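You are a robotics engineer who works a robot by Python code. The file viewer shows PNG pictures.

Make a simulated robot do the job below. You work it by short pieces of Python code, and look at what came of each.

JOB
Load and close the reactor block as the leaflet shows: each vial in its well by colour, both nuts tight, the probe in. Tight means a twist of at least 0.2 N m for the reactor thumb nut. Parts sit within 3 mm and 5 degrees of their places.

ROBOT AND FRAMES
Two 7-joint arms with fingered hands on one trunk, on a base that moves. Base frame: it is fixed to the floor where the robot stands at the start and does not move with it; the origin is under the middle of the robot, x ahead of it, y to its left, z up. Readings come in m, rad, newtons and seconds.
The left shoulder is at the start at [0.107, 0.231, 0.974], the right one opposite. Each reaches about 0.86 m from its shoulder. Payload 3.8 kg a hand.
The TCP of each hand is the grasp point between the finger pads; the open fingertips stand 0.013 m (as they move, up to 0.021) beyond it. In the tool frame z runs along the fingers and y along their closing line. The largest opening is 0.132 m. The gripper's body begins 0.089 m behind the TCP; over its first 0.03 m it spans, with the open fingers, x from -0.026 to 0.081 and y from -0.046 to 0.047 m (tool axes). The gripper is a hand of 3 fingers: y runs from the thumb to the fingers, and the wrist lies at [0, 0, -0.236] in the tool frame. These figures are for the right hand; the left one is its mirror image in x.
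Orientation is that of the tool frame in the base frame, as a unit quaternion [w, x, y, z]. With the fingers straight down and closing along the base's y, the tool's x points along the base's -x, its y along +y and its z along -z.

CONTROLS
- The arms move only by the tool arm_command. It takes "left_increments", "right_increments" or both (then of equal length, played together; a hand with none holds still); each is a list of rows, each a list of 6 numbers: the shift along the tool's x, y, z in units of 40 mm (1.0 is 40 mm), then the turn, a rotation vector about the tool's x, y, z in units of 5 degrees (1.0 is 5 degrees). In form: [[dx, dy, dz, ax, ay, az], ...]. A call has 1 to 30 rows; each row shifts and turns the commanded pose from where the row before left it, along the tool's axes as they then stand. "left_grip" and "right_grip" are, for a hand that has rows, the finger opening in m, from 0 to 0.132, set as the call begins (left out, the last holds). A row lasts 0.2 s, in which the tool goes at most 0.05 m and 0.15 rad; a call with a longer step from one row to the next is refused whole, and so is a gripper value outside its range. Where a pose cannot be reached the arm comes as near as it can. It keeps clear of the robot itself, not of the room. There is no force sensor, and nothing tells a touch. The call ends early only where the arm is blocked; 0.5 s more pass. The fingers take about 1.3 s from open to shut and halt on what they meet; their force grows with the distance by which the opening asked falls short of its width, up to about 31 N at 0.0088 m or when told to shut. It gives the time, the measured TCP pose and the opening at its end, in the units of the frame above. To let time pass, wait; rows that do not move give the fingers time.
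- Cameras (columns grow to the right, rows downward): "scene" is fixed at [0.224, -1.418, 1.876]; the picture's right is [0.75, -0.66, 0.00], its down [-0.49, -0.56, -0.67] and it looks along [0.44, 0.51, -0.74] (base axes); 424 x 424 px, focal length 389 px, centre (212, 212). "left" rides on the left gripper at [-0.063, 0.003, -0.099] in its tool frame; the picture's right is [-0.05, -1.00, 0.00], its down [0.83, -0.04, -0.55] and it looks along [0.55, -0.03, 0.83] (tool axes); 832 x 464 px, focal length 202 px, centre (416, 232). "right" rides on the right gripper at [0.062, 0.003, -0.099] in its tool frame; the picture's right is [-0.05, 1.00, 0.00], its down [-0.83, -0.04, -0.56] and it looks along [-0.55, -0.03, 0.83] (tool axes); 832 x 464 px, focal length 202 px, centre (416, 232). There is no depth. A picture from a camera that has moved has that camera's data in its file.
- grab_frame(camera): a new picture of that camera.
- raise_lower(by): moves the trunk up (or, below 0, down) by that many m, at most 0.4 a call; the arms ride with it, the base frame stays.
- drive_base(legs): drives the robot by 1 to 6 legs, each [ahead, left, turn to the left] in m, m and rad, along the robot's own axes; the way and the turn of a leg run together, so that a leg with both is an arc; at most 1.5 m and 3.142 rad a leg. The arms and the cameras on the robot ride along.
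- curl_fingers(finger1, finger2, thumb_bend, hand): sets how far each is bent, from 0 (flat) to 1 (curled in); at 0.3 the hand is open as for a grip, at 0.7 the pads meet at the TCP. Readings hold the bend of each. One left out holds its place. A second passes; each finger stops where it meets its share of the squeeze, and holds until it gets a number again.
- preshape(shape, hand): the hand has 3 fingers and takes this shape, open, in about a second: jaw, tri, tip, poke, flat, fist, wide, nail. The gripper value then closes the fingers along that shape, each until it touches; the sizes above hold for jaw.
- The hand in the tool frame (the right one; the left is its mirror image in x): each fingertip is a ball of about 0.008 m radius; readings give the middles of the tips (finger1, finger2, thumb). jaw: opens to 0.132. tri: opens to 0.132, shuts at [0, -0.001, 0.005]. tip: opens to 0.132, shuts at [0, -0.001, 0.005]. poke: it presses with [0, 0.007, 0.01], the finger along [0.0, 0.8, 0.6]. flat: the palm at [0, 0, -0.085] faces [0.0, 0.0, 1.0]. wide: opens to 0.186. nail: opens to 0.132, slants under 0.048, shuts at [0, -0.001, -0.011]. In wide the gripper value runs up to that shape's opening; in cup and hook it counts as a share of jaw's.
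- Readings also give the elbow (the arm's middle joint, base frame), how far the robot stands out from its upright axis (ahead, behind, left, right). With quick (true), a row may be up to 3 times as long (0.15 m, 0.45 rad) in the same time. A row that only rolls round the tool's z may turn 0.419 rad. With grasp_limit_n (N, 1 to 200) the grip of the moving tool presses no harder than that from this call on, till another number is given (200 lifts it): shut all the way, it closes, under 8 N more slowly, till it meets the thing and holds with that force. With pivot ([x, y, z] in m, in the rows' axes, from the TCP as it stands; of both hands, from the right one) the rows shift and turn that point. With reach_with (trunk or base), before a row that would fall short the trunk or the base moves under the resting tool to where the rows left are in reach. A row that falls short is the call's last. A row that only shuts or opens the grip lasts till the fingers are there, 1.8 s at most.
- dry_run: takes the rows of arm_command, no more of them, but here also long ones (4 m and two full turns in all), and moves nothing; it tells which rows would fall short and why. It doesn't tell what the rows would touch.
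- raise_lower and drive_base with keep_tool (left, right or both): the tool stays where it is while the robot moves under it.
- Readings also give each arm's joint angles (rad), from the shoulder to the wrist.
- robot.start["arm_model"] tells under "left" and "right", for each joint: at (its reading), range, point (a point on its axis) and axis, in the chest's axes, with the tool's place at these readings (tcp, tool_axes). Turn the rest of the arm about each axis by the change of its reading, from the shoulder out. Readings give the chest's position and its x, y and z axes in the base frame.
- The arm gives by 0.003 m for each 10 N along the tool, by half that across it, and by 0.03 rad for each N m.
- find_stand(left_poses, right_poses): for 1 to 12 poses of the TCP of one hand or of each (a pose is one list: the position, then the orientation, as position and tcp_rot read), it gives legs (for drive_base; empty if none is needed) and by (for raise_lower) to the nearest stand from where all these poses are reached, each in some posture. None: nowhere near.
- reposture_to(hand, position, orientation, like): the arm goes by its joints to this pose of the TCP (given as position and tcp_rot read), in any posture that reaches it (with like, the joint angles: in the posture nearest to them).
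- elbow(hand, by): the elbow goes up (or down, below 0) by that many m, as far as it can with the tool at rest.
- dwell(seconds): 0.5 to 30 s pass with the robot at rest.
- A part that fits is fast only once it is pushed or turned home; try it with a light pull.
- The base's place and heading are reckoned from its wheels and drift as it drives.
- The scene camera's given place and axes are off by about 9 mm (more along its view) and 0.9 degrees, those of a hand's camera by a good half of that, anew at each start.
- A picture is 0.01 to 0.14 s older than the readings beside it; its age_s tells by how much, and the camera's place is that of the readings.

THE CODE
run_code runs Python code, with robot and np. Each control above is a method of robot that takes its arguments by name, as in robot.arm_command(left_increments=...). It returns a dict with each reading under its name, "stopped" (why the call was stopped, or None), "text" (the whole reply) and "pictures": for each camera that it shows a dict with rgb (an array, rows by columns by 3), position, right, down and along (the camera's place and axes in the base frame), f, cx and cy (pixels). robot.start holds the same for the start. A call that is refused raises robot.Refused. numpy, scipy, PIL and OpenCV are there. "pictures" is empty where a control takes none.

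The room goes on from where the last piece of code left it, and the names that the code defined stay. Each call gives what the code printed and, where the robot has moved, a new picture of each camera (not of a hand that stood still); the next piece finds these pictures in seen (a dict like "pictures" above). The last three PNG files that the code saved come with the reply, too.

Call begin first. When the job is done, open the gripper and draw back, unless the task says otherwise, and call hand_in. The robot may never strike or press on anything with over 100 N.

Request:
begin()

```text
The code runs in /workdir/runs/start0.
t: 0.0
left_position: [0.4369, 0.035, 1.0724]
left_tcp_rot: [0.0, -0.002, 1.0, -0.001]
left_grip_width: 0.1321
left_shape: jaw
left_bend: [0.3, 0.3, 0.3]
left_fingertips: [[-0.0123, 0.0734, 0.0048], [0.0115, 0.0743, 0.005], [-0.0005, -0.0756, 0.0042]]
left_joint angles: [2.766, 0.845, -1.216, 1.415, -0.976, 2.011, -0.202]
left_elbow: [0.3607, 0.2882, 1.1654]
right_position: [0.3038, -0.3169, 1.1041]
right_tcp_rot: [0.0, -0.001, 1.0, -0.001]
right_grip_width: 0.1319
right_shape: jaw
right_bend: [0.3, 0.3, 0.3]
right_fingertips: [[0.0121, 0.0742, 0.0058], [-0.0125, 0.0737, 0.0042], [0.0004, -0.0752, 0.0045]]
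right_joint angles: [1.072, 2.512, 0.223, 1.716, -0.525, 2.0, 2.15]
right_elbow: [0.0784, -0.4459, 1.1898]
trunk travel left (down, up): [-0.254, 0.228]
robot x, y, heading: [-0.0014, -0.0004, 0.001]
stands out: [0.525, 0.297, 0.359, 0.527]
chest position: [0.0627, 0.0, 0.9599]
chest axes: [[0.8181, 0.0, -0.5751], [0.0, 1.0, 0.0], [0.5751, 0.0, 0.8181]]
at 0 s; pictures: scene, right, left
```

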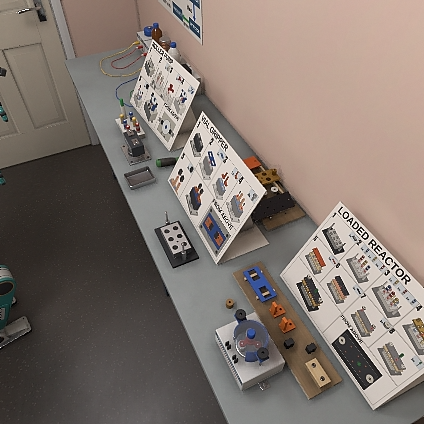

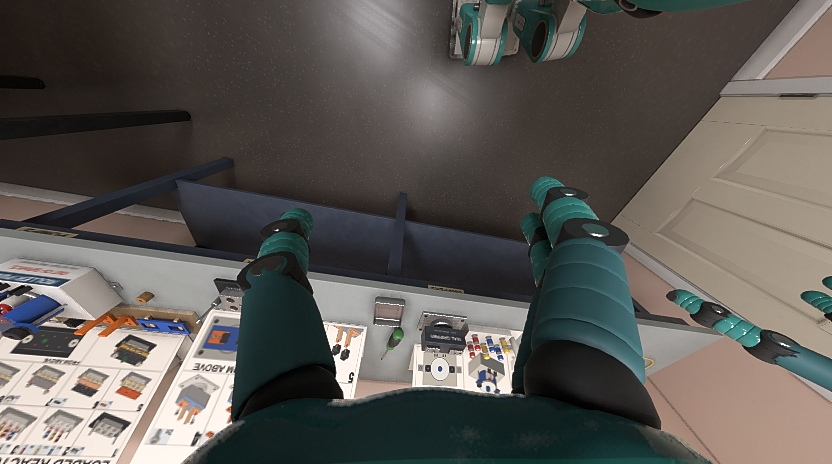

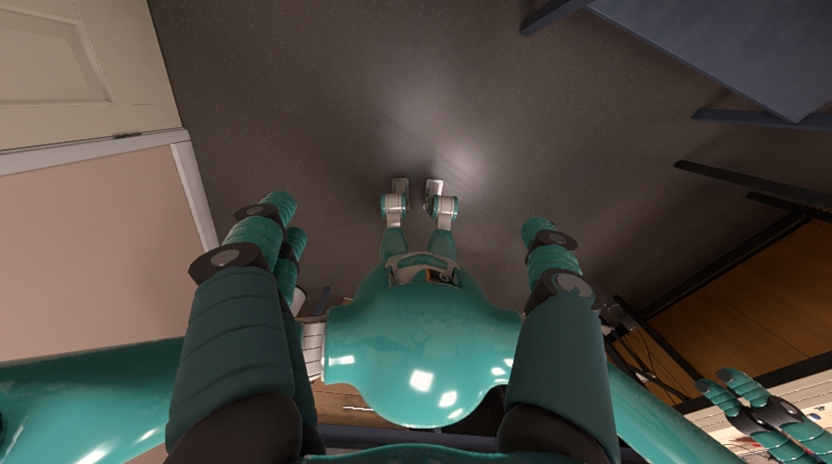

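```python
from PIL import Image
import cv2, os
print(robot.start.keys())
for k,v in robot.start.items():
    if k not in('pictures','text'): print(k,v)
P=robot.start['pictures']
for k,p in P.items():
    print(k,{a:(b if a!='rgb' else b.shape) for a,b in p.items()})
def save(img,name,box=None,s=1):
    if isinstance(img,dict): img=img['rgb']
    im=Image.fromarray(np.asarray(img).astype(np.uint8))
    if box: im=im.crop(box)
    im=im.resize((int(im.width*s),int(im.height*s)),Image.LANCZOS)
    im.save(name)
save(P['scene'],'a.png',None,2.5)
save(P['scene'],'b.png',(270,190,424,424),5)
save(P['right'],'c.png',(0,230,560,464),2.5)
print(os.getcwd())
```

```text
dict_keys(['stopped', 'text', 't', 'left_position', 'left_tcp_rot', 'left_grip_width', 'left_shape', 'left_bend', 'left_fingertips', 'left_joint angles', 'left_elbow', 'right_position', 'right_tcp_rot', 'right_grip_width', 'right_shape', 'right_bend', 'right_fingertips', 'right_joint angles', 'right_elbow', 'trunk travel left (down, up)', 'robot x, y, heading', 'stands out', 'chest position', 'chest axes', 'pictures', 'arm_model'])
stopped None
t 0.0
left_position [0.4369, 0.035, 1.0724]
left_tcp_rot [0.0, -0.002, 1.0, -0.001]
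left_grip_width 0.1321
left_shape jaw
left_bend [0.3, 0.3, 0.3]
left_fingertips [[-0.0123, 0.0734, 0.0048], [0.0115, 0.0743, 0.005], [-0.0005, -0.0756, 0.0042]]
left_joint angles [2.766, 0.845, -1.216, 1.415, -0.976, 2.011, -0.202]
left_elbow [0.3607, 0.2882, 1.1654]
right_position [0.3038, -0.3169, 1.1041]
right_tcp_rot [0.0, -0.001, 1.0, -0.001]
right_grip_width 0.1319
right_shape jaw
right_bend [0.3, 0.3, 0.3]
right_fingertips [[0.0121, 0.0742, 0.0058], [-0.0125, 0.0737, 0.0042], [0.0004, -0.0752, 0.0045]]
right_joint angles [1.072, 2.512, 0.223, 1.716, -0.525, 2.0, 2.15]
right_elbow [0.0784, -0.4459, 1.1898]
trunk travel left (down, up) [-0.254, 0.228]
robot x, y, heading [-0.0014, -0.0004, 0.001]
stands out [0.525, 0.297, 0.359, 0.527]
chest position [0.0627, 0.0, 0.9599]
chest axes [[0.8181, 0.0, -0.5751], [0.0, 1.0, 0.0], [0.5751, 0.0, 0.8181]]
arm_model {'left': {'at': [2.766, 0.84491, -1.2158, 1.41546, -0.97616, 2.00992, -0.20281], 'range': [[-1.15192, 2.96706], [-0.40143, 2.56563], [-2.56563, 2.56563], [0.03491, 2.51327], [-2.86234, 2.86234], [-2.00713, 2.00713], [-3.00197, 3.00197]], 'point': [[0.02, 0.1739, 0.0], [0.0275, 0.2313, 0.0376], [0.0578, 0.2564, 0.1259], [0.1243, 0.2874, 0.3414], [0.1251, 0.215, 0.4099], [0.106, 0.0357, 0.5018], [0.1376, 0.0356, 0.4569]], 'axis': [[0.0, -0.9553, -0.2955], [-0.9303, -0.1084, 0.3504], [-0.3137, -0.2602, -0.9132], [0.9384, -0.2318, -0.2563], [0.0948, 0.8858, -0.4543], [0.801, 0.2032, 0.5632], [-0.5754, 0.001, 0.8179]], 'slides': [False, False, False, False, False, False, False], 'tcp': [0.2419, 0.0355, 0.3085], 'tool_axes': [[-0.8179, -0.0017, -0.5754], [-0.0008, 1.0, -0.0018], [0.5754, -0.001, -0.8179]]}, 'right': {'at': [1.07111, 2.51066, 0.2241, 1.71548, -0.525, 1.99945, 2.15094], 'range': [[-1.15192, 2.96706], [-0.40143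, 2.56563], [-2.56563, 2.56563], [0.03491, 2.51327], [-2.86234, 2.86234], [-2.00713, 2.00713], [-3.00197, 3.00197]], 'point': [[0.02, -0.1739, 0.0], [0.0379, -0.2398, 0.0101], [-0.0128, -0.3057, 0.0595], [-0.1219, -0.4476, 0.2001], [-0.0994, -0.4183, 0.2928], [-0.0219, -0.3173, 0.4501], [0.0097, -0.3173, 0.4051]], 'axis': [[0.0, -0.9553, 0.2955], [-0.4792, -0.2594, -0.8385], [-0.5241, -0.6818, 0.5104], [-0.793, 0.6093, -0.0004], [0.383, 0.4991, 0.7773], [-0.4487, 0.8361, -0.3157], [0.5752, -0.0001, -0.818]], 'slides': [False, False, False, False, False, False, False], 'tcp': [0.114, -0.3173, 0.2567], 'tool_axes': [[-0.818, -0.0006, -0.5752], [-0.0004, 1.0, -0.0004], [0.5752, -0.0001, -0.818]]}}
scene {'position': array([ 0.224, -1.418,  1.876]), 'right': array([ 0.7513, -0.6599,  0.    ]), 'down': array([-0.4876, -0.5551, -0.6739]), 'along': array([ 0.4447,  0.5063, -0.7388]), 'f': 389.3, 'cx': 212.0, 'cy': 212.0, 'age_s': 0.025, 'rgb': (424, 424, 3)}
right {'position': array([ 0.2405, -0.3131,  1.2019]), 'right': array([ 5.270e-02,  9.986e-01, -8.000e-04]), 'down': array([ 0.8306, -0.0433,  0.5553]), 'along': array([ 0.5544, -0.0299, -0.8317]), 'f': 201.5, 'cx': 416.0, 'cy': 232.0, 'age_s': 0.044, 'rgb': (464, 832, 3)}
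left {'position': array([0.5012, 0.0389, 1.1723]), 'right': array([ 0.053 , -0.9986,  0.0015]), 'down': array([-0.8307, -0.0433,  0.5551]), 'along': array([-0.5542, -0.0307, -0.8318]), 'f': 201.5, 'cx': 416.0, 'cy': 232.0, 'age_s': 0.029, 'rgb': (464, 832, 3)}
/workdir/runs/start0
at 0 s; pictures: a.png, b.png, c.png
```

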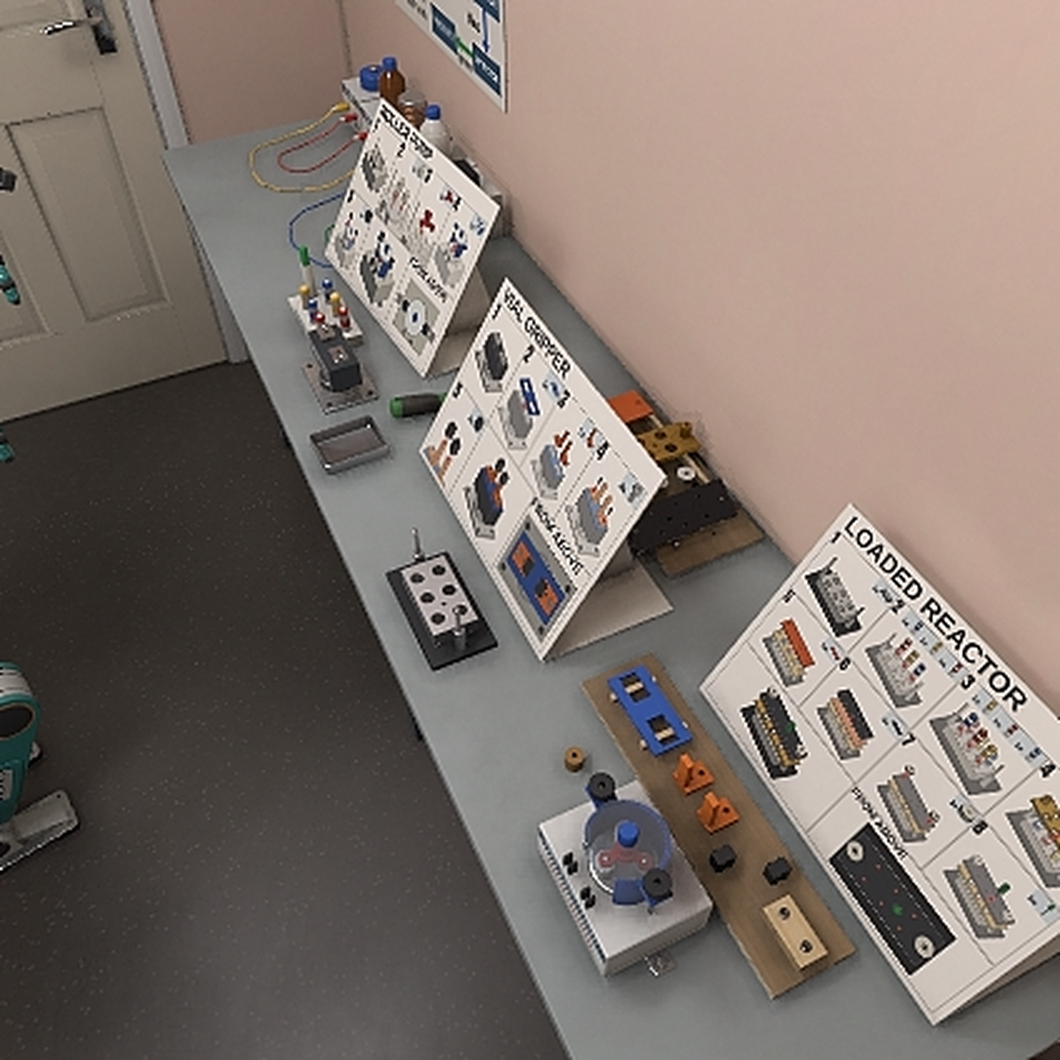

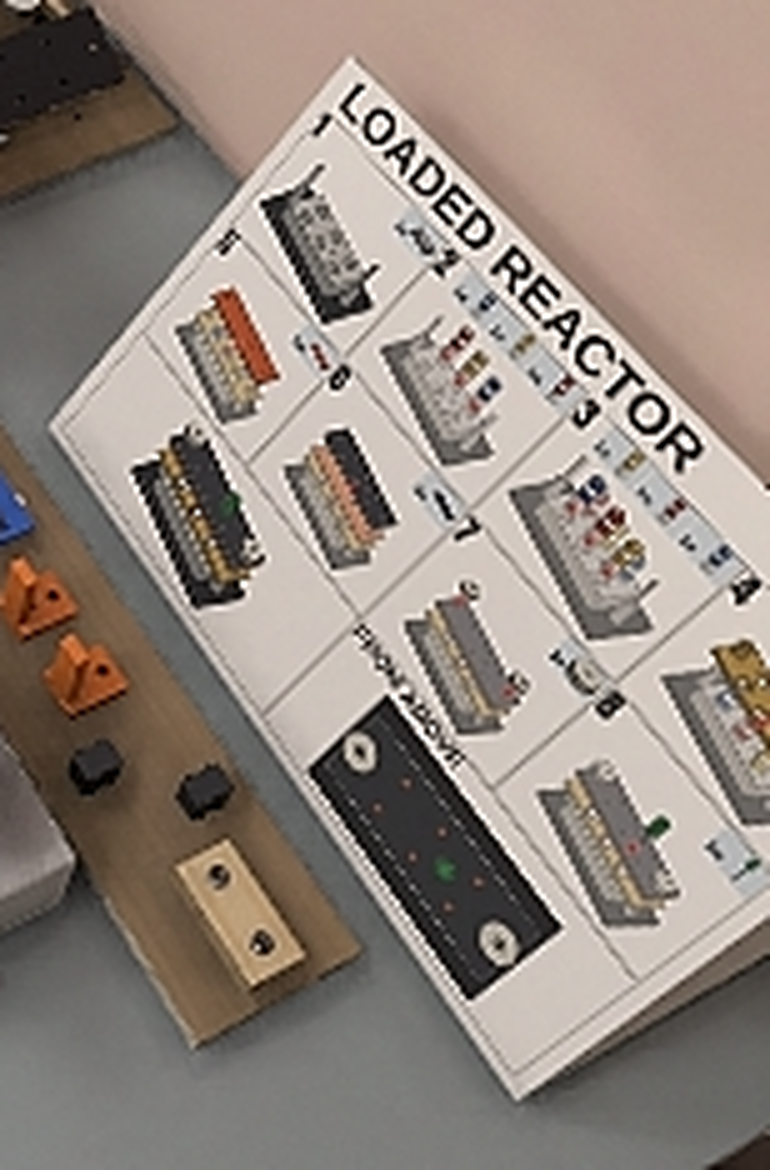

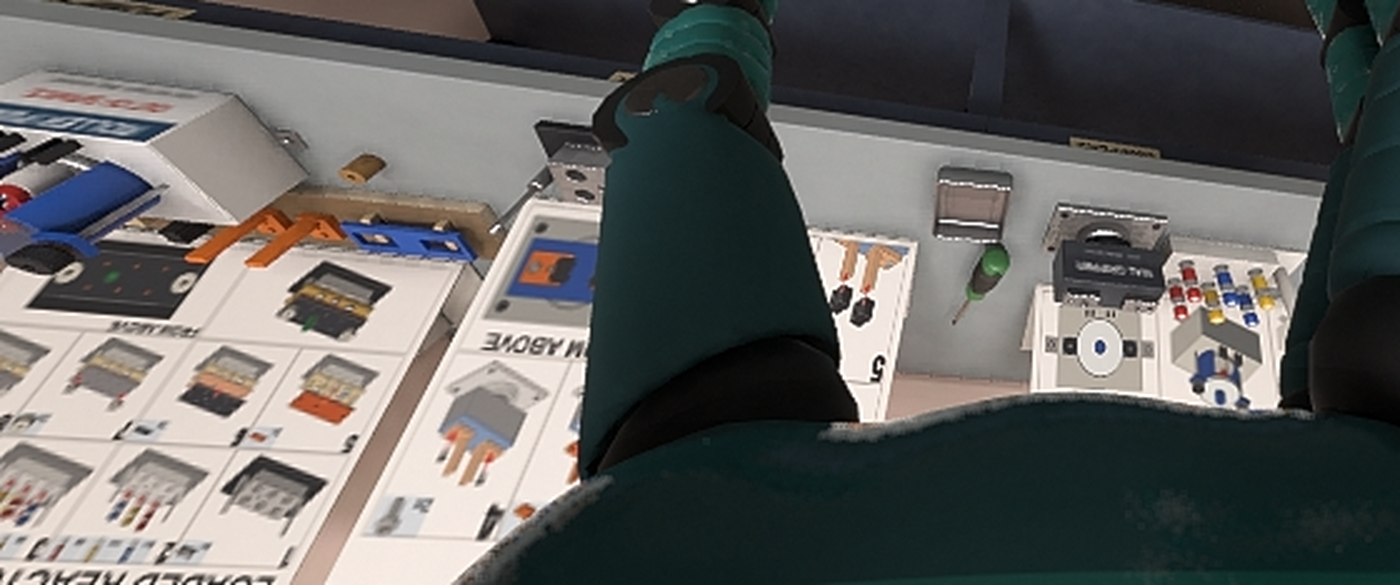

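```python
from scipy.spatial.transform import Rotation as Rot
np.set_printoptions(precision=4,suppress=True,linewidth=160)
def ray(p,u,v):
    d=np.array(p['along'])+np.array(p['right'])*(u-p['cx'])/p['f']+np.array(p['down'])*(v-p['cy'])/p['f']
    return np.array(p['position'],float),d/np.linalg.norm(d)
def onz(p,u,v,z):
    o,d=ray(p,u,v); return o+d*(z-o[2])/d[2]
def proj(p,X):
    d=np.asarray(X,float)-p['position']
    z=d@p['along']
    return np.stack([p['cx']+p['f']*(d@p['right'])/z,p['cy']+p['f']*(d@p['down'])/z],-1)
def tri(obs):
    A=np.zeros((3,3));b=np.zeros(3);R=[ray(*o) for o in obs]
    for o,d in R:
        M=np.eye(3)-np.outer(d,d);A+=M;b+=M@o
    X=np.linalg.solve(A,b)
    return X,[float(np.linalg.norm(np.cross(X-o,d))) for o,d in R]
S0=P['scene'];R0=P['right']
print('cork',tri([(S0,574/2.5,758/2.5),(R0,362/2.5,230+167/2.5)]))
print('tray',tri([(S0,349/2.5,443/2.5),(R0,972/2.5,230+205/2.5)]))
print('screwdr',tri([(S0,398/2.5,406/2.5),(R0,996/2.5,230+258/2.5)]))
```

```text
cork (array([ 0.631 , -1.0293,  0.8664]), [0.003179154798720227, 0.003179154798720418])
tray (array([ 0.7379, -0.4126,  0.863 ]), [0.00691140367056987, 0.006911403670569852])
screwdr (array([ 0.8433, -0.3957,  0.8654]), [0.0077790456213914765, 0.007779045621391456])
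at 0 s; pictures: none, as the robot has not moved
```

```python
for n,(u,v,z) in dict(edge_far=(163,152,.85),edge_near=(565,1058,.85),wall1=(515,238,.85),wall2=(790,560,.85),block=(440,598,.89),vials=(325,315,.88),gripper=(338,380,.86),
   mat=(630,405,.88),gold=(668,440,.88),nut=(686,474,.88),lid=(690,515,.88),boardcorner=(668,575,.86),boardc2=(762,540,.86),
   L2a=(420,455,.85),L2b=(543,657,.85),L2c=(672,608,.85),L3a=(700,690,.85),L3b=(935,1022,.85),L1a=(325,255,.85),L1b=(425,377,.85),pump=(620,880,.9)).items():
    print(n,onz(S0,u/2.5,v/2.5,z))
for z in (1.05,1.1,1.15): print(z,onz(S0,505/2.5,279/2.5,z),onz(S0,667/2.5,480/2.5,z),onz(S0,851/2.5,505/2.5,z))
```

```text
edge_far [0.9784 0.6697 0.85  ]
edge_near [ 0.4165 -1.2495  0.85  ]
wall1 [ 1.3318 -0.1121  0.85  ]
wall2 [ 1.0755 -0.9953  0.85  ]
block [ 0.652  -0.7549  0.89  ]
vials [ 0.8895 -0.1215  0.88  ]
gripper [ 0.8187 -0.2626  0.86  ]
mat [ 1.1166 -0.6395  0.88  ]
gold [ 1.102  -0.7347  0.88  ]
nut [ 1.068  -0.8027  0.88  ]
lid [ 1.0112 -0.8623  0.88  ]
boardcorner [ 0.9216 -0.9072  0.86  ]
boardc2 [ 1.0671 -0.9503  0.86  ]
L2a [ 0.8176 -0.4864  0.85  ]
L2b [ 0.7094 -0.8905  0.85  ]
L2c [ 0.8908 -0.945   0.85  ]
L3a [ 0.8227 -1.056   0.85  ]
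L3b [ 0.7095 -1.4645  0.85  ]
L1a [1.0177 0.0828 0.85  ]
L1b [ 0.9378 -0.3403  0.85  ]
pump [ 0.561  -1.1736  0.9   ]
1.05 [ 1.0298 -0.4437  1.05  ] [ 0.8991 -0.8996  1.05  ] [ 1.0311 -1.0712  1.05  ]
1.1 [ 0.981  -0.5027  1.1   ] [ 0.8582 -0.931   1.1   ] [ 0.9823 -1.0922  1.1   ]
1.15 [ 0.9322 -0.5617  1.15  ] [ 0.8173 -0.9624  1.15  ] [ 0.9334 -1.1132  1.15  ]
at 0 s; pictures: none, as the robot has not moved
```

```python
import time, pickle
S=dict(robot.start)
def upd(r):
    global S
    for k,v in r.items():
        if k not in('pictures',): S[k]=v
    if r.get('stopped'): print('STOPPED:',r['stopped'])
    return r
def q2R(q): return Rot.from_quat([q[1],q[2],q[3],q[0]]).as_matrix()
def R2q(R):
    q=Rot.from_matrix(R).as_quat(); return [float(q[3]),float(q[0]),float(q[1]),float(q[2])]
def pose(h): return np.array(S[h+'_position'],float),q2R(S[h+'_tcp_rot'])
def mkrows(p0,R0,p1,R1,sm=0.03,sr=0.1,n=None):
    rv=Rot.from_matrix(R0.T@R1).as_rotvec()
    if n is None: n=max(1,int(np.ceil(np.linalg.norm(p1-p0)/sm-1e-6)),int(np.ceil(np.linalg.norm(rv)/sr-1e-6)))
    rows=[];R=R0.copy()
    for i in range(n):
        d=R.T@(p1-p0)/n
        rows.append([float(x) for x in np.r_[d/0.04,np.degrees(rv/n)/5]])
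        R=R@Rot.from_rotvec(rv/n).as_matrix()
    return rows
def stat(h=None):
    for hh in ([h] if h else ['left','right']):
        p,R=pose(hh)
        print(hh,'p',p,'z',R[:,2],'y',R[:,1],'grip',S[hh+'_grip_width'],'elb',S[hh+'_elbow'],'q',S[hh+'_joint angles'])
    print('t',S['t'],'base',S['robot x, y, heading'],'chest',S['chest position'],'trunk',S['trunk travel left (down, up)'],'out',S['stands out'])
r=upd(robot.raise_lower(by=0.22))
print(r['text'])
```

```text
t: 3.3
left_position: [0.4411, 0.0358, 1.2895]
left_tcp_rot: [-0.002, -0.001, 1.0, -0.002]
left_grip_width: 0.1321
left_shape: jaw
left_bend: [0.3, 0.3, 0.3]
left_fingertips: [[-0.0123, 0.0734, 0.0048], [0.0115, 0.0743, 0.005], [-0.0005, -0.0756, 0.0042]]
left_joint angles: [2.271, 0.667, -1.211, 1.108, -1.096, 2.007, -0.478]
left_elbow: [0.2944, 0.2574, 1.388]
right_position: [0.3062, -0.3167, 1.3223]
right_tcp_rot: [-0.003, -0.001, 1.0, -0.001]
right_grip_width: 0.1319
right_shape: jaw
right_bend: [0.3, 0.3, 0.3]
right_fingertips: [[0.0121, 0.0742, 0.0058], [-0.0125, 0.0737, 0.0042], [0.0004, -0.0752, 0.0045]]
right_joint angles: [0.201, 2.567, 0.407, 1.527, -0.534, 1.861, 1.955]
right_elbow: [0.0429, -0.4063, 1.4531]
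trunk travel left (down, up): [-0.474, 0.008]
robot x, y, heading: [-0.0012, -0.0004, 0.001]
stands out: [0.529, 0.28, 0.328, 0.485]
chest position: [-0.0078, -0.0002, 1.1773]
chest axes: [[0.9867, 0.0001, -0.1625], [-0.0001, 1.0, 0.0], [0.1625, 0.0, 0.9867]]
at 3 s; pictures: scene, right, left
```

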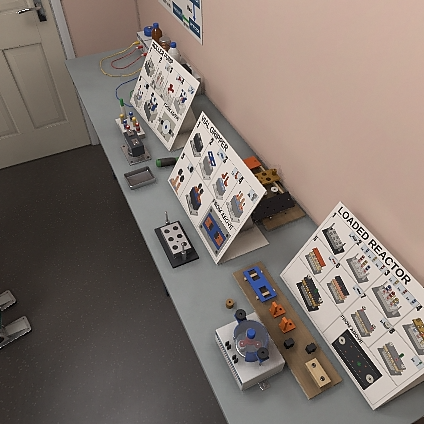

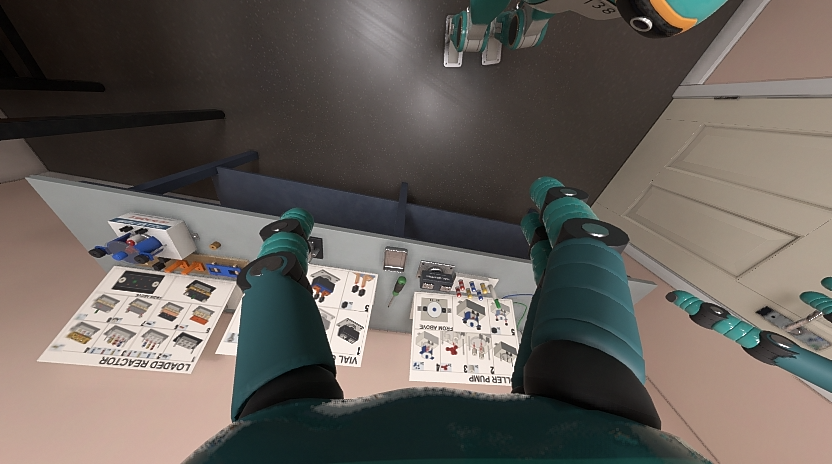

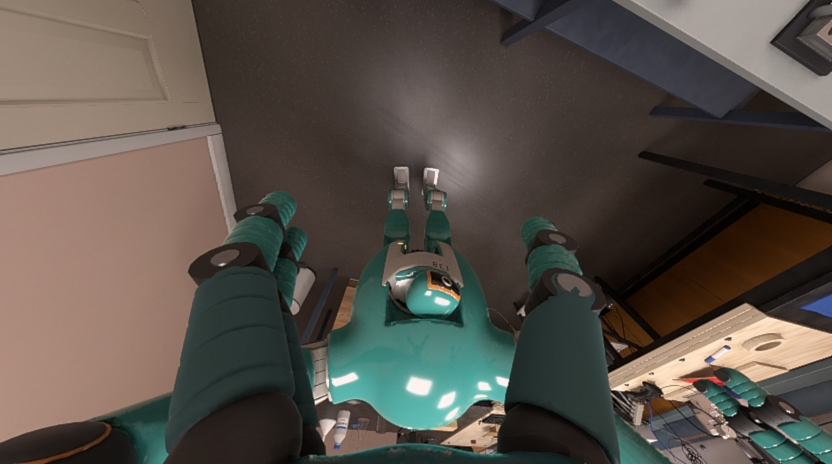

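```python
R1=seen['right'];L1=seen['left']
for n,uv in dict(leg1=(105,87),leg2=(225,115),benchfoot=(258,155),benchfoot2=(404,184)).items(): print(n,onz(R1,*uv,0))
for n,uv in dict(a=(640,154),b=(705,183),c=(650,112),d=(503,42)).items(): print(n,onz(L1,*uv,0))
print(tri([(R0,44,84),(R1,105,87)]),tri([(R0,190,116),(R1,225,115)]))
for uv in [(26,177),(657,283),(420,241)]: print(onz(R1,*uv,.85))
save(R1,'a.png',(0,0,416,232),3)
save(L1,'b.png',(416,0,832,464),2.2)
```

```text
leg1 [ 0.0996 -2.0897  0.    ]
leg2 [ 0.2688 -1.4823  0.    ]
benchfoot [ 0.5074 -1.3934  0.    ]
benchfoot2 [ 0.7584 -0.4255  0.    ]
a [ 0.2666 -1.4689  0.    ]
b [ 0.0986 -2.0746  0.    ]
c [ 0.5011 -1.3661  0.    ]
d [ 0.7561 -0.3982  0.    ]
(array([ 0.1015, -2.0264,  0.0503]), [0.0032759968894335812, 0.0032759968894336255]) (array([ 0.2629, -1.4477,  0.0418]), [0.005169856347903342, 0.00516985634790331])
[ 0.3764 -1.444   0.85  ]
[0.9199 0.64   0.85  ]
[ 0.6601 -0.3191  0.85  ]
at 3 s; pictures: a.png, b.png
```

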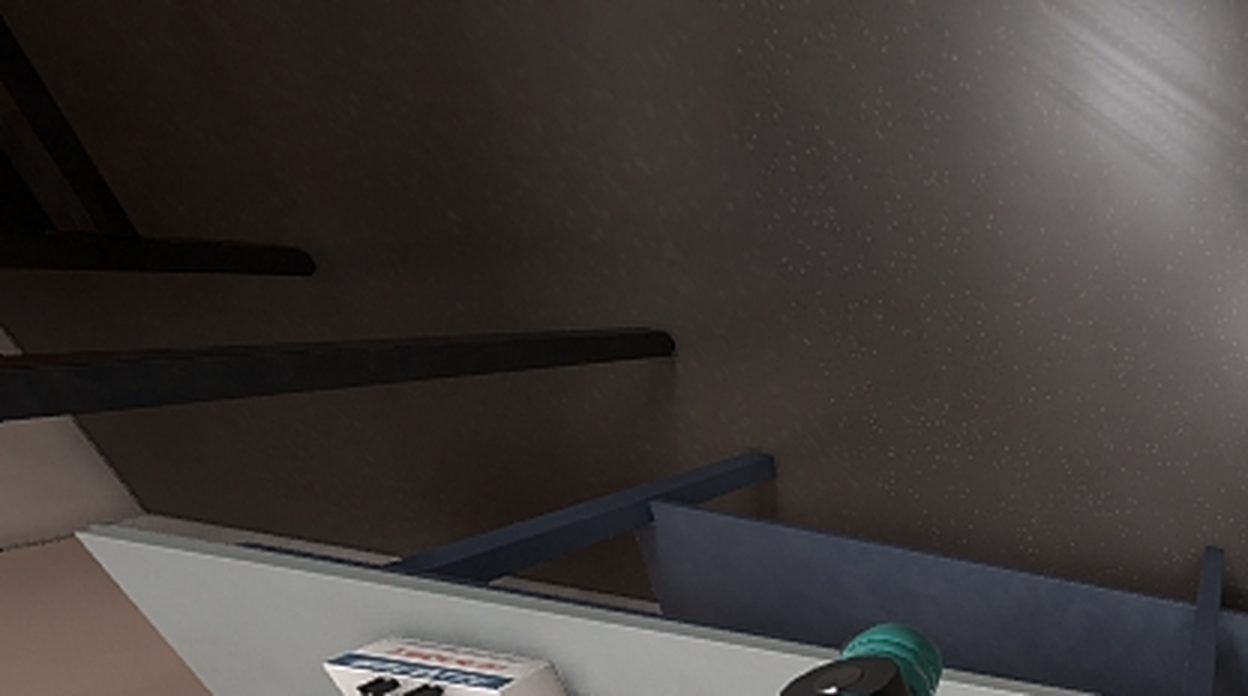

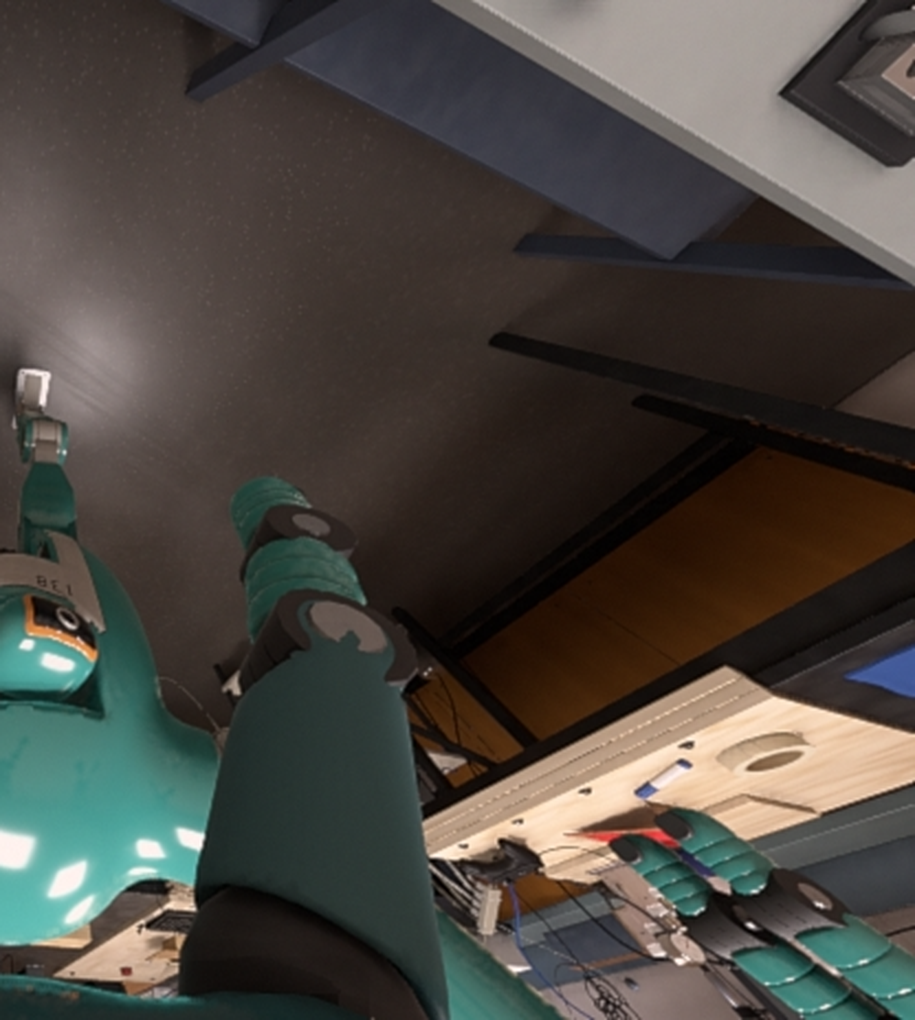

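```python
TH=-0.257
def drive_to(x,y,th,**kw):
    x0,y0,t0=S['robot x, y, heading']
    legs=[]
    if abs(th-t0)>0.004: legs.append([0,0,th-t0])
    else: th=t0
    d=np.array([x-x0,y-y0]);c,s=np.cos(th),np.sin(th)
    legs.append([float(c*d[0]+s*d[1]),float(-s*d[0]+c*d[1]),0])
    r=upd(robot.drive_base(legs=legs,**kw)); print(S['robot x, y, heading']); return r
r=drive_to(0.161,-0.626,TH)
stat()
```

```text
[0.1593, -0.6329, -0.27]
left p [ 0.5921 -0.7147  1.2921] z [-0.0025 -0.0037 -1.    ] y [ 0.2656  0.9641 -0.0042] grip 0.1321 elb [0.5098, -0.4611, 1.3908] q [2.272, 0.67, -1.21, 1.114, -1.096, 2.009, -0.475]
right p [ 0.3685 -1.0177  1.3229] z [-0.002   0.0003 -1.    ] y [ 0.2675  0.9636 -0.0003] grip 0.1319 elb [0.092, -1.0335, 1.4505] q [0.206, 2.567, 0.407, 1.527, -0.534, 1.861, 1.957]
t 10.1 base [0.1593, -0.6329, -0.27] chest [0.151, -0.6285, 1.1761] trunk [-0.474, 0.008] out [0.525, 0.28, 0.33, 0.484]
at 10 s; pictures: scene, right, left
```

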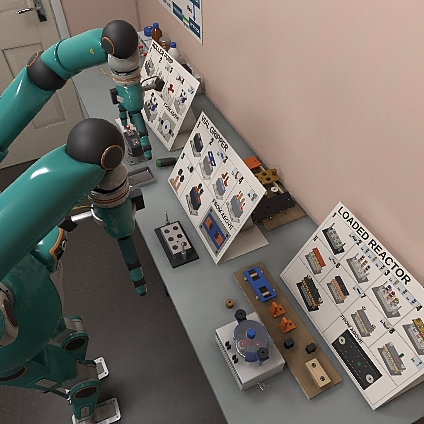

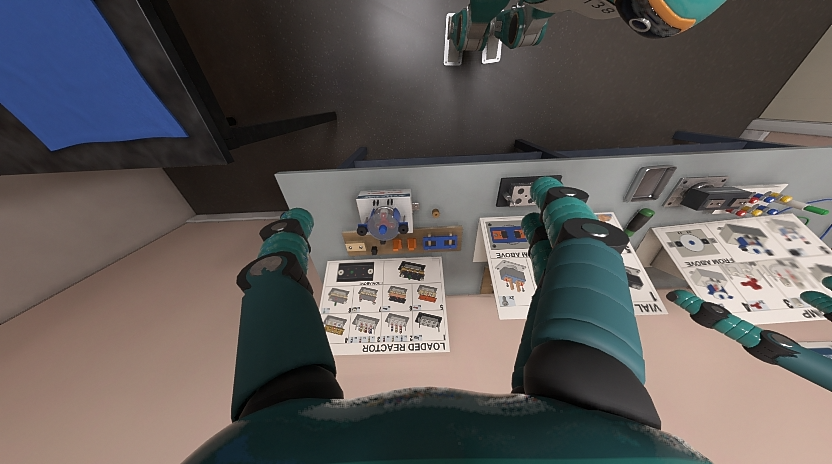

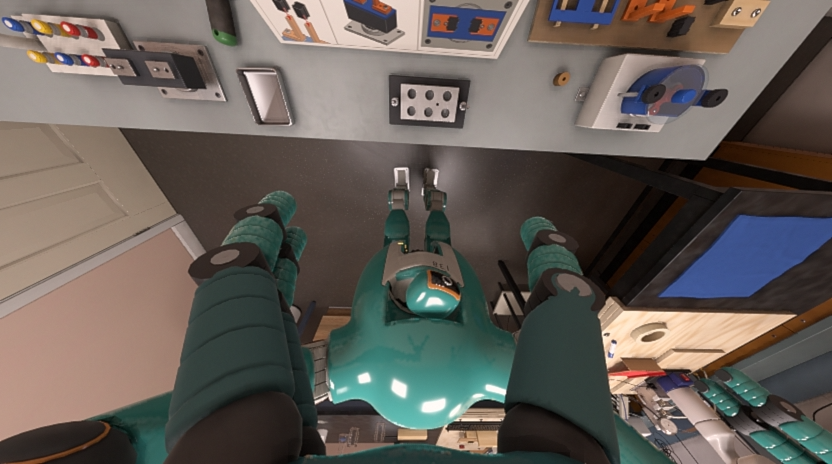

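```python
AM=robot.start['arm_model']
def chest(): return np.array(S['chest position'],float),np.array(S['chest axes'],float).T
def fk_c(h,q):
    m=AM[h];R=np.eye(3);t=np.zeros(3);pts=[];axs=[]
    for i in range(7):
        p=np.array(m['point'][i]);a=np.array(m['axis'][i]);a=a/np.linalg.norm(a)
        pts.append(R@p+t);axs.append(R@a)
        Ri=Rot.from_rotvec(a*(q[i]-m['at'][i])).as_matrix()
        t=t+R@(p-Ri@p);R=R@Ri
    T=np.array(m['tool_axes']).T
    return R@np.array(m['tcp'])+t,R@T,np.array(pts),np.array(axs)
def fk(h,q,ch=None):
    c,C=ch or chest();p,R,pts,axs=fk_c(h,q)
    return c+C@p,C@R,c+pts@C.T,axs@C.T
for h in('left','right'):
    p,R,pts,_=fk(h,S[h+'_joint angles']);print(p,pose(h)[0]);print(R-pose(h)[1]);print(pts)
# bench frame
BO=np.array([0.567,-0.733,0]);BT=-0.257
BR=Rot.from_rotvec([0,0,BT]).as_matrix()
def B(a,l,z): return BO+BR@np.array([a,l,z],float)
def iB(p): return BR.T@(np.asarray(p,float)-BO)
RD=np.diag([-1.,1,-1])
def Rz(d): return Rot.from_rotvec([0,0,np.radians(d)]).as_matrix()
def Ry(d): return Rot.from_rotvec([0,np.radians(d),0]).as_matrix()
def Rx(d): return Rot.from_rotvec([np.radians(d),0,0]).as_matrix()
def ori(yaw=0,pitch=0): # pitch>0: fingers tilt away from robot
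    return BR@Rz(yaw)@Ry(-pitch)@RD
def dry(h,p,R):
    p0,R0=pose(h)
    r=robot.dry_run(**{h+'_increments':mkrows(p0,R0,np.array(p),R,0.04,0.12)[:30]});print(r['text']);return r
R2=seen['right'];L2=seen['left']
for n,a,b in [('L3 bl',(441,258),(700/2.5,690/2.5)),('L3 tl',(450,351),(851/2.5,505/2.5)),('L2 br',(480,218),(543/2.5,657/2.5)),('L2 tr',(499,319),(667/2.5,480/2.5)),('L2 tl',(667,313),(505/2.5,279/2.5))]:
    X,e=tri([(R2,*a),(S0,*b)]);print(n,iB(X),e)
X,e=tri([(R2,436,213),(L2,562,78)]);print('cork',iB(X),e)
for uv in [(389,74),(471,80),(463,128),(389,124),(0,122),(706,159)]: print(iB(onz(L2,*uv,.855)))
dry('right',B(0.2,-0.42,1.12),ori(0,15))
```

```text
[ 0.5927 -0.7144  1.2906] [ 0.5921 -0.7147  1.2921]
[[ 0.0002  0.0009  0.0016]
 [ 0.0008 -0.0003  0.0012]
 [-0.0012  0.0015 -0.0001]]
[[ 0.2167 -0.4663  1.1728]
 [ 0.2523 -0.4148  1.2019]
 [ 0.3323 -0.4203  1.2559]
 [ 0.5133 -0.4614  1.3878]
 [ 0.5555 -0.5346  1.4406]
 [ 0.593  -0.7138  1.5269]
 [ 0.593  -0.714   1.4719]]
[ 0.3686 -1.0181  1.3227] [ 0.3685 -1.0177  1.3229]
[[ 0.      0.0002  0.001 ]
 [ 0.0001 -0.0001 -0.0007]
 [-0.0011 -0.0004 -0.    ]]
[[ 0.1234 -0.8013  1.1729]
 [ 0.1089 -0.8688  1.1726]
 [ 0.095  -0.9199  1.2536]
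 [ 0.091  -1.0351  1.4498]
 [ 0.1762 -1.0404  1.5014]
 [ 0.3689 -1.0181  1.5591]
 [ 0.3688 -1.0181  1.5041]]
L3 bl [ 0.3192 -0.2579  0.8607] [0.006111157713717574, 0.006111157713717517]
L3 tl [ 0.4791 -0.2553  1.1114] [0.005304662892176217, 0.005304662892175864]
L2 br [ 0.1692 -0.1255  0.849 ] [0.011053397149623384, 0.011053397149623707]
L2 tr [ 0.3248 -0.129   1.1072] [0.004458874625832795, 0.004458874625832971]
L2 tl [0.3456 0.3289 1.0938] [0.004895333572173392, 0.004895333572173361]
cork [ 0.1283 -0.2793  0.8582] [0.0025722844330824638, 0.002572284433082671]
[0.1228 0.0842 0.855 ]
[ 0.1196 -0.0902  0.855 ]
[ 0.0279 -0.0885  0.855 ]
[0.0295 0.0874 0.855 ]
[-0.0015  0.9937  0.855 ]
[-0.0191 -0.7305  0.855 ]
right hand would fall short: row 8, 9, 10 (row 8: joint 1, 2 at its end (1 is at the shoulder); short by 0.006 m and 0.0 rad; another posture of the arm reaches the last pose; with reach_with the robot looks for a place from which the rows are in reach)
right fingertips at the last pose, as now bent (base frame): [[0.663, -1.117, 1.113], [0.686, -1.123, 1.119], [0.636, -1.264, 1.117]]
at 10 s; pictures: scene
```

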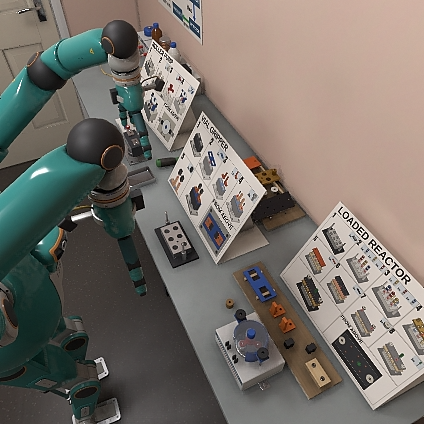

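```python
from scipy.optimize import least_squares
def ik(h,p,R,q0,ch=None,wq=0.0,qref=None):
    rg=np.array(AM[h]['range']);lo,hi=rg[:,0]+1e-3,rg[:,1]-1e-3
    c,C=ch or chest();pc=C.T@(np.asarray(p)-c);Rc=C.T@R
    q=np.clip(np.array(q0,float),lo,hi)
    for it in range(80):
        pp,RR,pts,axs=fk_c(h,q)
        e=np.r_[pc-pp,0.3*Rot.from_matrix(Rc@RR.T).as_rotvec()]
        if np.linalg.norm(e)<2e-5: break
        J=np.vstack([np.cross(axs,pp-pts).T,0.3*axs.T])
        free=np.ones(7,bool)
        for _ in range(3):
            Jf=J*free
            dq=Jf.T@np.linalg.solve(Jf@Jf.T+1e-4*np.eye(6),e)
            bad=((q<=lo+1e-9)&(dq<0))|((q>=hi-1e-9)&(dq>0))
            if not bad.any(): break
            free&=~bad
        m=np.abs(dq).max()
        if m>0.4: dq*=0.4/m
        q=np.clip(q+dq,lo,hi)
    return q,np.linalg.norm(e)
def margin(h,q):
    rg=np.array(AM[h]['range']);return np.minimum(q-rg[:,0],rg[:,1]-q)
def iks(h,p,R,n=40,ch=None,seed=0):
    rg=np.array(AM[h]['range']);rs=np.random.RandomState(seed);out=[]
    for i in range(n):
        q,e=ik(h,p,R,rs.uniform(rg[:,0],rg[:,1]),ch)
        if e<1e-3: out.append(q)
    out.sort(key=lambda q:-margin(h,q).min())
    return out
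def showiks(h,p,R,k=8,**kw):
    o=iks(h,p,R,**kw)
    for q in o[:k]:
        _,_,pts,_=fk(h,q,kw.get('ch'))
        print(np.round(q,2),'m %.2f'%margin(h,q).min(),'elbow',np.round(iB(pts[3]),3),'wrist',np.round(iB(pts[5]),3))
    if not o: print('none')
    return o
t=time.time()
o=showiks('right',B(0.22,-0.46,1.13),ori(0,23),k=20)
print(time.time()-t)
```

```text
[2.1  0.4  2.04 0.92 1.46 1.39 0.7 ] m 0.52 elbow [-0.087 -0.255  1.312] wrist [ 0.128 -0.46   1.348]
[ 1.61  1.16 -0.92  0.91  1.43 -1.54 -1.48] m 0.47 elbow [-0.153 -0.457  1.244] wrist [ 0.128 -0.46   1.348]
[1.93 0.35 1.67 0.92 1.84 1.59 0.72] m 0.42 elbow [-0.074 -0.255  1.266] wrist [ 0.128 -0.46   1.348]
[ 1.51  1.09 -0.63  0.91  1.21 -1.64 -1.51] m 0.36 elbow [-0.143 -0.45   1.22 ] wrist [ 0.128 -0.46   1.348]
[ 1.49  1.07 -0.58  0.91  1.17 -1.66 -1.52] m 0.34 elbow [-0.141 -0.448  1.216] wrist [ 0.128 -0.46   1.348]
[ 1.49  1.06 -0.55  0.91  1.15 -1.67 -1.53] m 0.33 elbow [-0.14  -0.447  1.214] wrist [ 0.128 -0.46   1.348]
[ 1.79  0.36  1.35  0.92 -0.98 -1.74 -2.35] m 0.27 elbow [-0.068 -0.268  1.228] wrist [ 0.128 -0.46   1.348]
[ 1.45  0.99 -0.36  0.9   0.98 -1.75 -1.57] m 0.26 elbow [-0.131 -0.437  1.199] wrist [ 0.128 -0.46   1.348]
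[ 2.22  1.13 -2.35  0.91 -0.74  1.09  1.49] m 0.22 elbow [-0.169 -0.419  1.351] wrist [ 0.128 -0.46   1.348]
[ 1.43  0.93 -0.21  0.9   0.84 -1.8  -1.61] m 0.21 elbow [-0.123 -0.427  1.188] wrist [ 0.128 -0.46   1.348]
[2.23 0.5  2.38 0.91 1.1  1.22 0.76] m 0.19 elbow [-0.105 -0.272  1.348] wrist [ 0.128 -0.46   1.348]
[1.66 0.41 1.05 0.91 2.49 1.86 0.9 ] m 0.15 elbow [-0.07  -0.293  1.197] wrist [ 0.128 -0.46   1.348]
[1.64 0.43 1.   0.91 2.55 1.87 0.92] m 0.13 elbow [-0.07  -0.298  1.193] wrist [ 0.128 -0.46   1.348]
[2.25 0.52 2.44 0.91 1.04 1.19 0.77] m 0.13 elbow [-0.108 -0.276  1.353] wrist [ 0.128 -0.46   1.348]
[ 2.26  0.54  2.49  0.91 -2.17 -1.16 -2.35] m 0.07 elbow [-0.111 -0.28   1.358] wrist [ 0.128 -0.46   1.348]
[2.27 0.56 2.53 0.91 0.93 1.15 0.8 ] m 0.04 elbow [-0.114 -0.284  1.361] wrist [ 0.128 -0.46   1.348]
1.0520288944244385
at 10 s; pictures: none, as the robot has not moved
```

```python
def best(h,p,R,qn=None,n=60,w=1.0,ch=None,filt=None):
    qn=np.array(S[h+'_joint angles'] if qn is None else qn)
    o=iks(h,p,R,n=n,ch=ch)
    if filt: o=[q for q in o if filt(q)]
    if not o: return None
    o.sort(key=lambda q:w*0.15*np.linalg.norm(q-qn)-min(margin(h,q).min(),0.45))
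    return o[0]
def jpath(h,q1,n=8):
    q0=np.array(S[h+'_joint angles'])
    for s in np.linspace(0,1,n):
        p,R,pts,_=fk(h,q0+(q1-q0)*s);print(np.round(iB(p),3),'z',np.round(BR.T@R[:,2],2),'elb',np.round(iB(pts[3]),2))
def repo(h,p,R,q):
    r=upd(robot.reposture_to(hand=h,position=[float(x) for x in p],orientation=R2q(R),like=[float(x) for x in q]));return r
def go(h,p,R=None,grip=None,sm=0.03,sr=0.1,n=None,pad=0,**kw):
    p0,R0=pose(h)
    if R is None: R=R0
    rows=mkrows(p0,R0,np.array(p,float),R,sm,sr,n)+[[0]*6]*pad
    for i in range(0,len(rows),30):
        a={h+'_increments':rows[i:i+30]}
        if grip is not None: a[h+'_grip']=grip
        r=upd(robot.arm_command(**a,**kw))
        if r.get('stopped'): break
    p1,R1=pose(h)
    e=np.array(p)-p1;er=np.degrees(np.linalg.norm(Rot.from_matrix(R1.T@R).as_rotvec()))
    if np.linalg.norm(e)>0.002 or er>1: print('  go err',BR.T@e,'deg %.1f'%er)
    return r
pt=B(0.1,-0.42,1.25);Rt=ori(0,20)
q=best('right',pt,Rt,filt=lambda q:q[5]>0 and q[2]<0);print(q);jpath('right',q)
```

```text
[ 2.3182  1.4645 -1.744   1.3303 -1.2321  1.5727  1.8738]
[-0.119 -0.326  1.323] z [-0. -0. -1.] elb [-0.38 -0.41  1.45]
[-0.123 -0.413  1.331] z [ 0.18  0.11 -0.98] elb [-0.42 -0.46  1.41]
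[-0.114 -0.478  1.308] z [ 0.29  0.21 -0.94] elb [-0.43 -0.5   1.37]
[-0.084 -0.511  1.268] z [ 0.33  0.29 -0.9 ] elb [-0.41 -0.53  1.33]
[-0.036 -0.508  1.23 ] z [ 0.32  0.33 -0.89] elb [-0.37 -0.55  1.3 ]
[ 0.018 -0.481  1.21 ] z [ 0.3   0.31 -0.9 ] elb [-0.32 -0.54  1.3 ]
[ 0.065 -0.446  1.215] z [ 0.29  0.2  -0.94] elb [-0.28 -0.52  1.32]
[ 0.1  -0.42  1.25] z [ 0.34  0.   -0.94] elb [-0.25 -0.48  1.36]
at 10 s; pictures: none, as the robot has not moved
```

```python
r=repo('right',pt,Rt,q);stat('right')
r=go('right',B(0.27,-0.47,1.08),ori(0,20));stat('right')
print(r['pictures'].keys())
im=robot.grab_frame(camera='right')['pictures']['right']
save(np.rot90(im['rgb'],2),'a.png',(150,40,700,464),2.5)
```

```text
right p [ 0.5567 -1.165   1.2506] z [ 0.33   -0.0899 -0.9397] y [ 0.2524  0.9676 -0.0039] grip 0.1319 elb [0.2045, -1.1383, 1.3577] q [2.192, 1.459, -1.599, 1.328, -1.283, 1.604, 1.885]
t 14.7 base [0.1593, -0.633, -0.27] chest [0.1481, -0.6272, 1.1798] trunk [-0.474, 0.008] out [0.546, 0.28, 0.329, 0.55]
  go err [ 0.0091 -0.0035 -0.0068] deg 0.2
right p [ 0.7008 -1.2505  1.0868] z [ 0.3305 -0.0847 -0.94  ] y [0.2552 0.9669 0.0027] grip 0.1319 elb [0.3885, -1.0514, 1.2532] q [1.808, 0.819, -1.59, 0.154, -1.19, 1.401, 1.272]
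t 17.3 base [0.1592, -0.633, -0.27] chest [0.1503, -0.6289, 1.1774] trunk [-0.474, 0.008] out [0.708, 0.28, 0.329, 0.537]
dict_keys([])
at 17 s; pictures: scene, right, a.png
```

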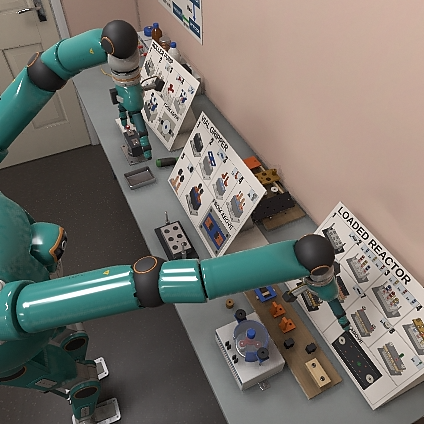

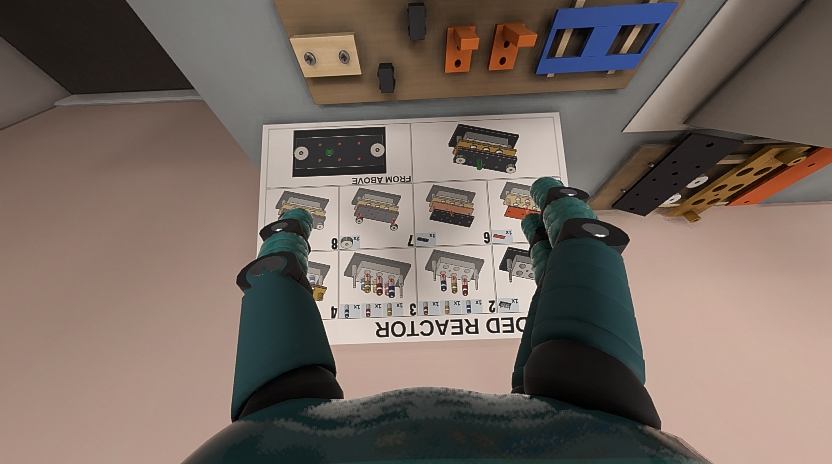

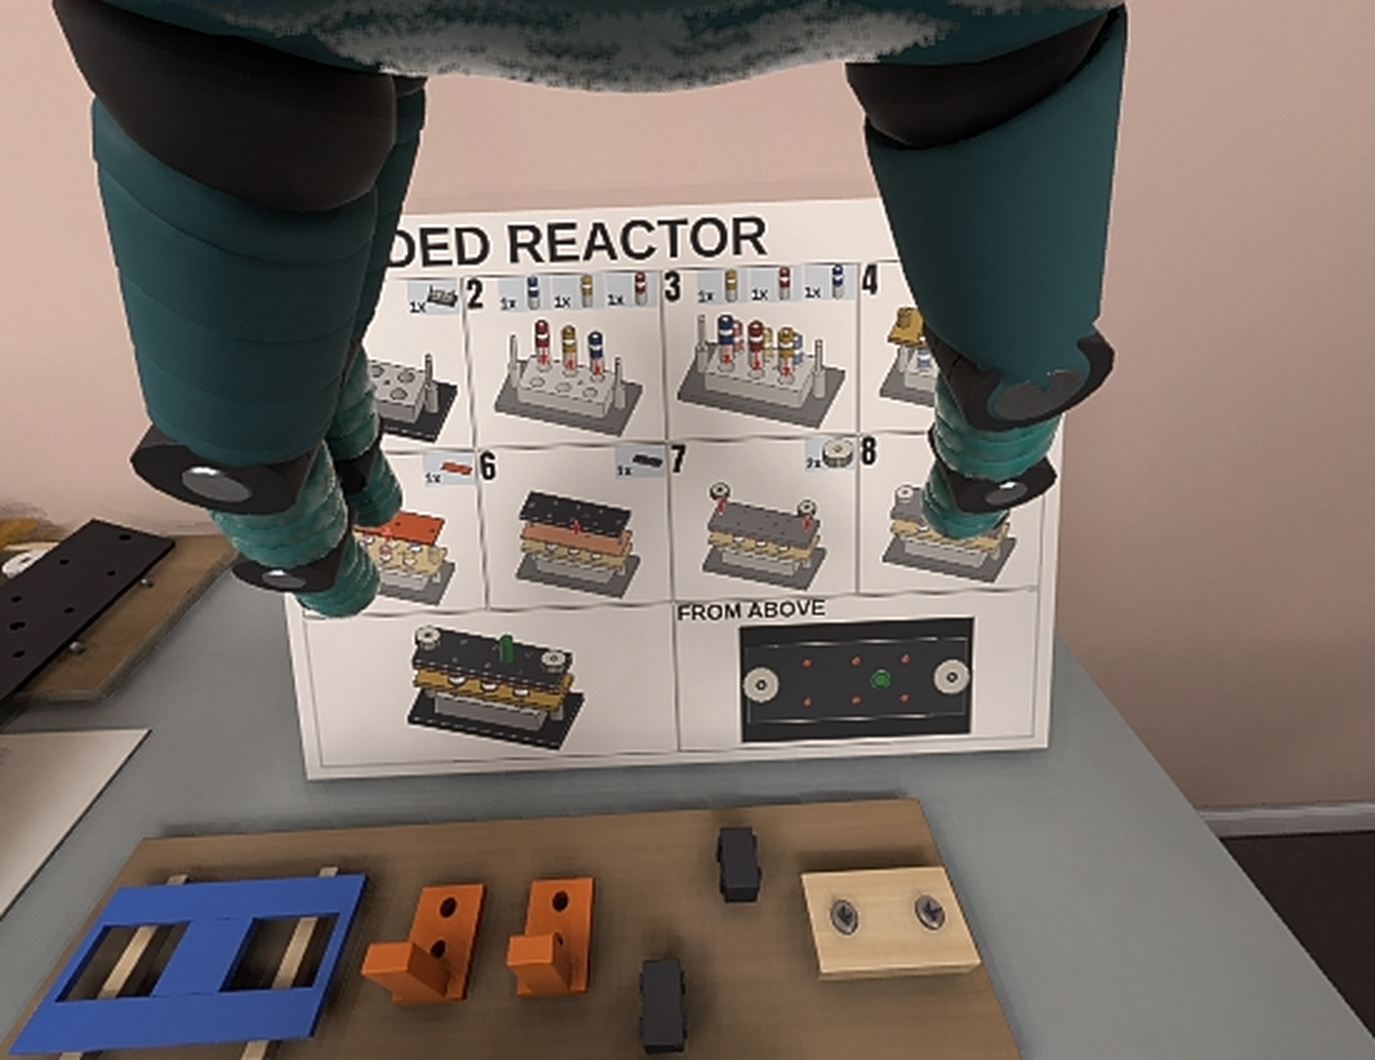

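```python
R3=im
pl=[]
for a,b in [((441,258),(559,112)),((328,261),(263,125))]:
    X,e=tri([(R2,*a),(R3,*b)]);print(iB(X),e);pl.append(X)
X,e=tri([(R2,364,348),(R3,380,329)]);print('R',iB(X),e);pl.append(X)
X,e=tri([(R2,353,272),(R3,329,152)]);print('probe',iB(X),e)
nL=np.cross(pl[1]-pl[0],pl[2]-pl[0]);nL/=np.linalg.norm(nL)
if nL[2]<0:nL=-nL
print(BR.T@nL,(R3['position']-pl[0])@nL,(pose('right')[0]-pl[0])@nL)
save(np.rot90(R3['rgb'],2),'a.png',(0,180,260,380),5)
```

```text
[ 0.3067 -0.2636  0.8643] [0.002412379324638102, 0.002412379324638246]
[ 0.2975 -0.6792  0.8636] [0.0003162062545135594, 0.0003162062545134851]
R [ 0.4476 -0.5226  1.105 ] [0.0007035186338841885, 0.0007035186338841779]
probe [ 0.3185 -0.5812  0.9062] [0.002104200894813143, 0.0021042008948132674]
[-0.8542  0.0178  0.5196] 0.2674780259386161 0.15103754537549804
at 17 s; pictures: a.png
```

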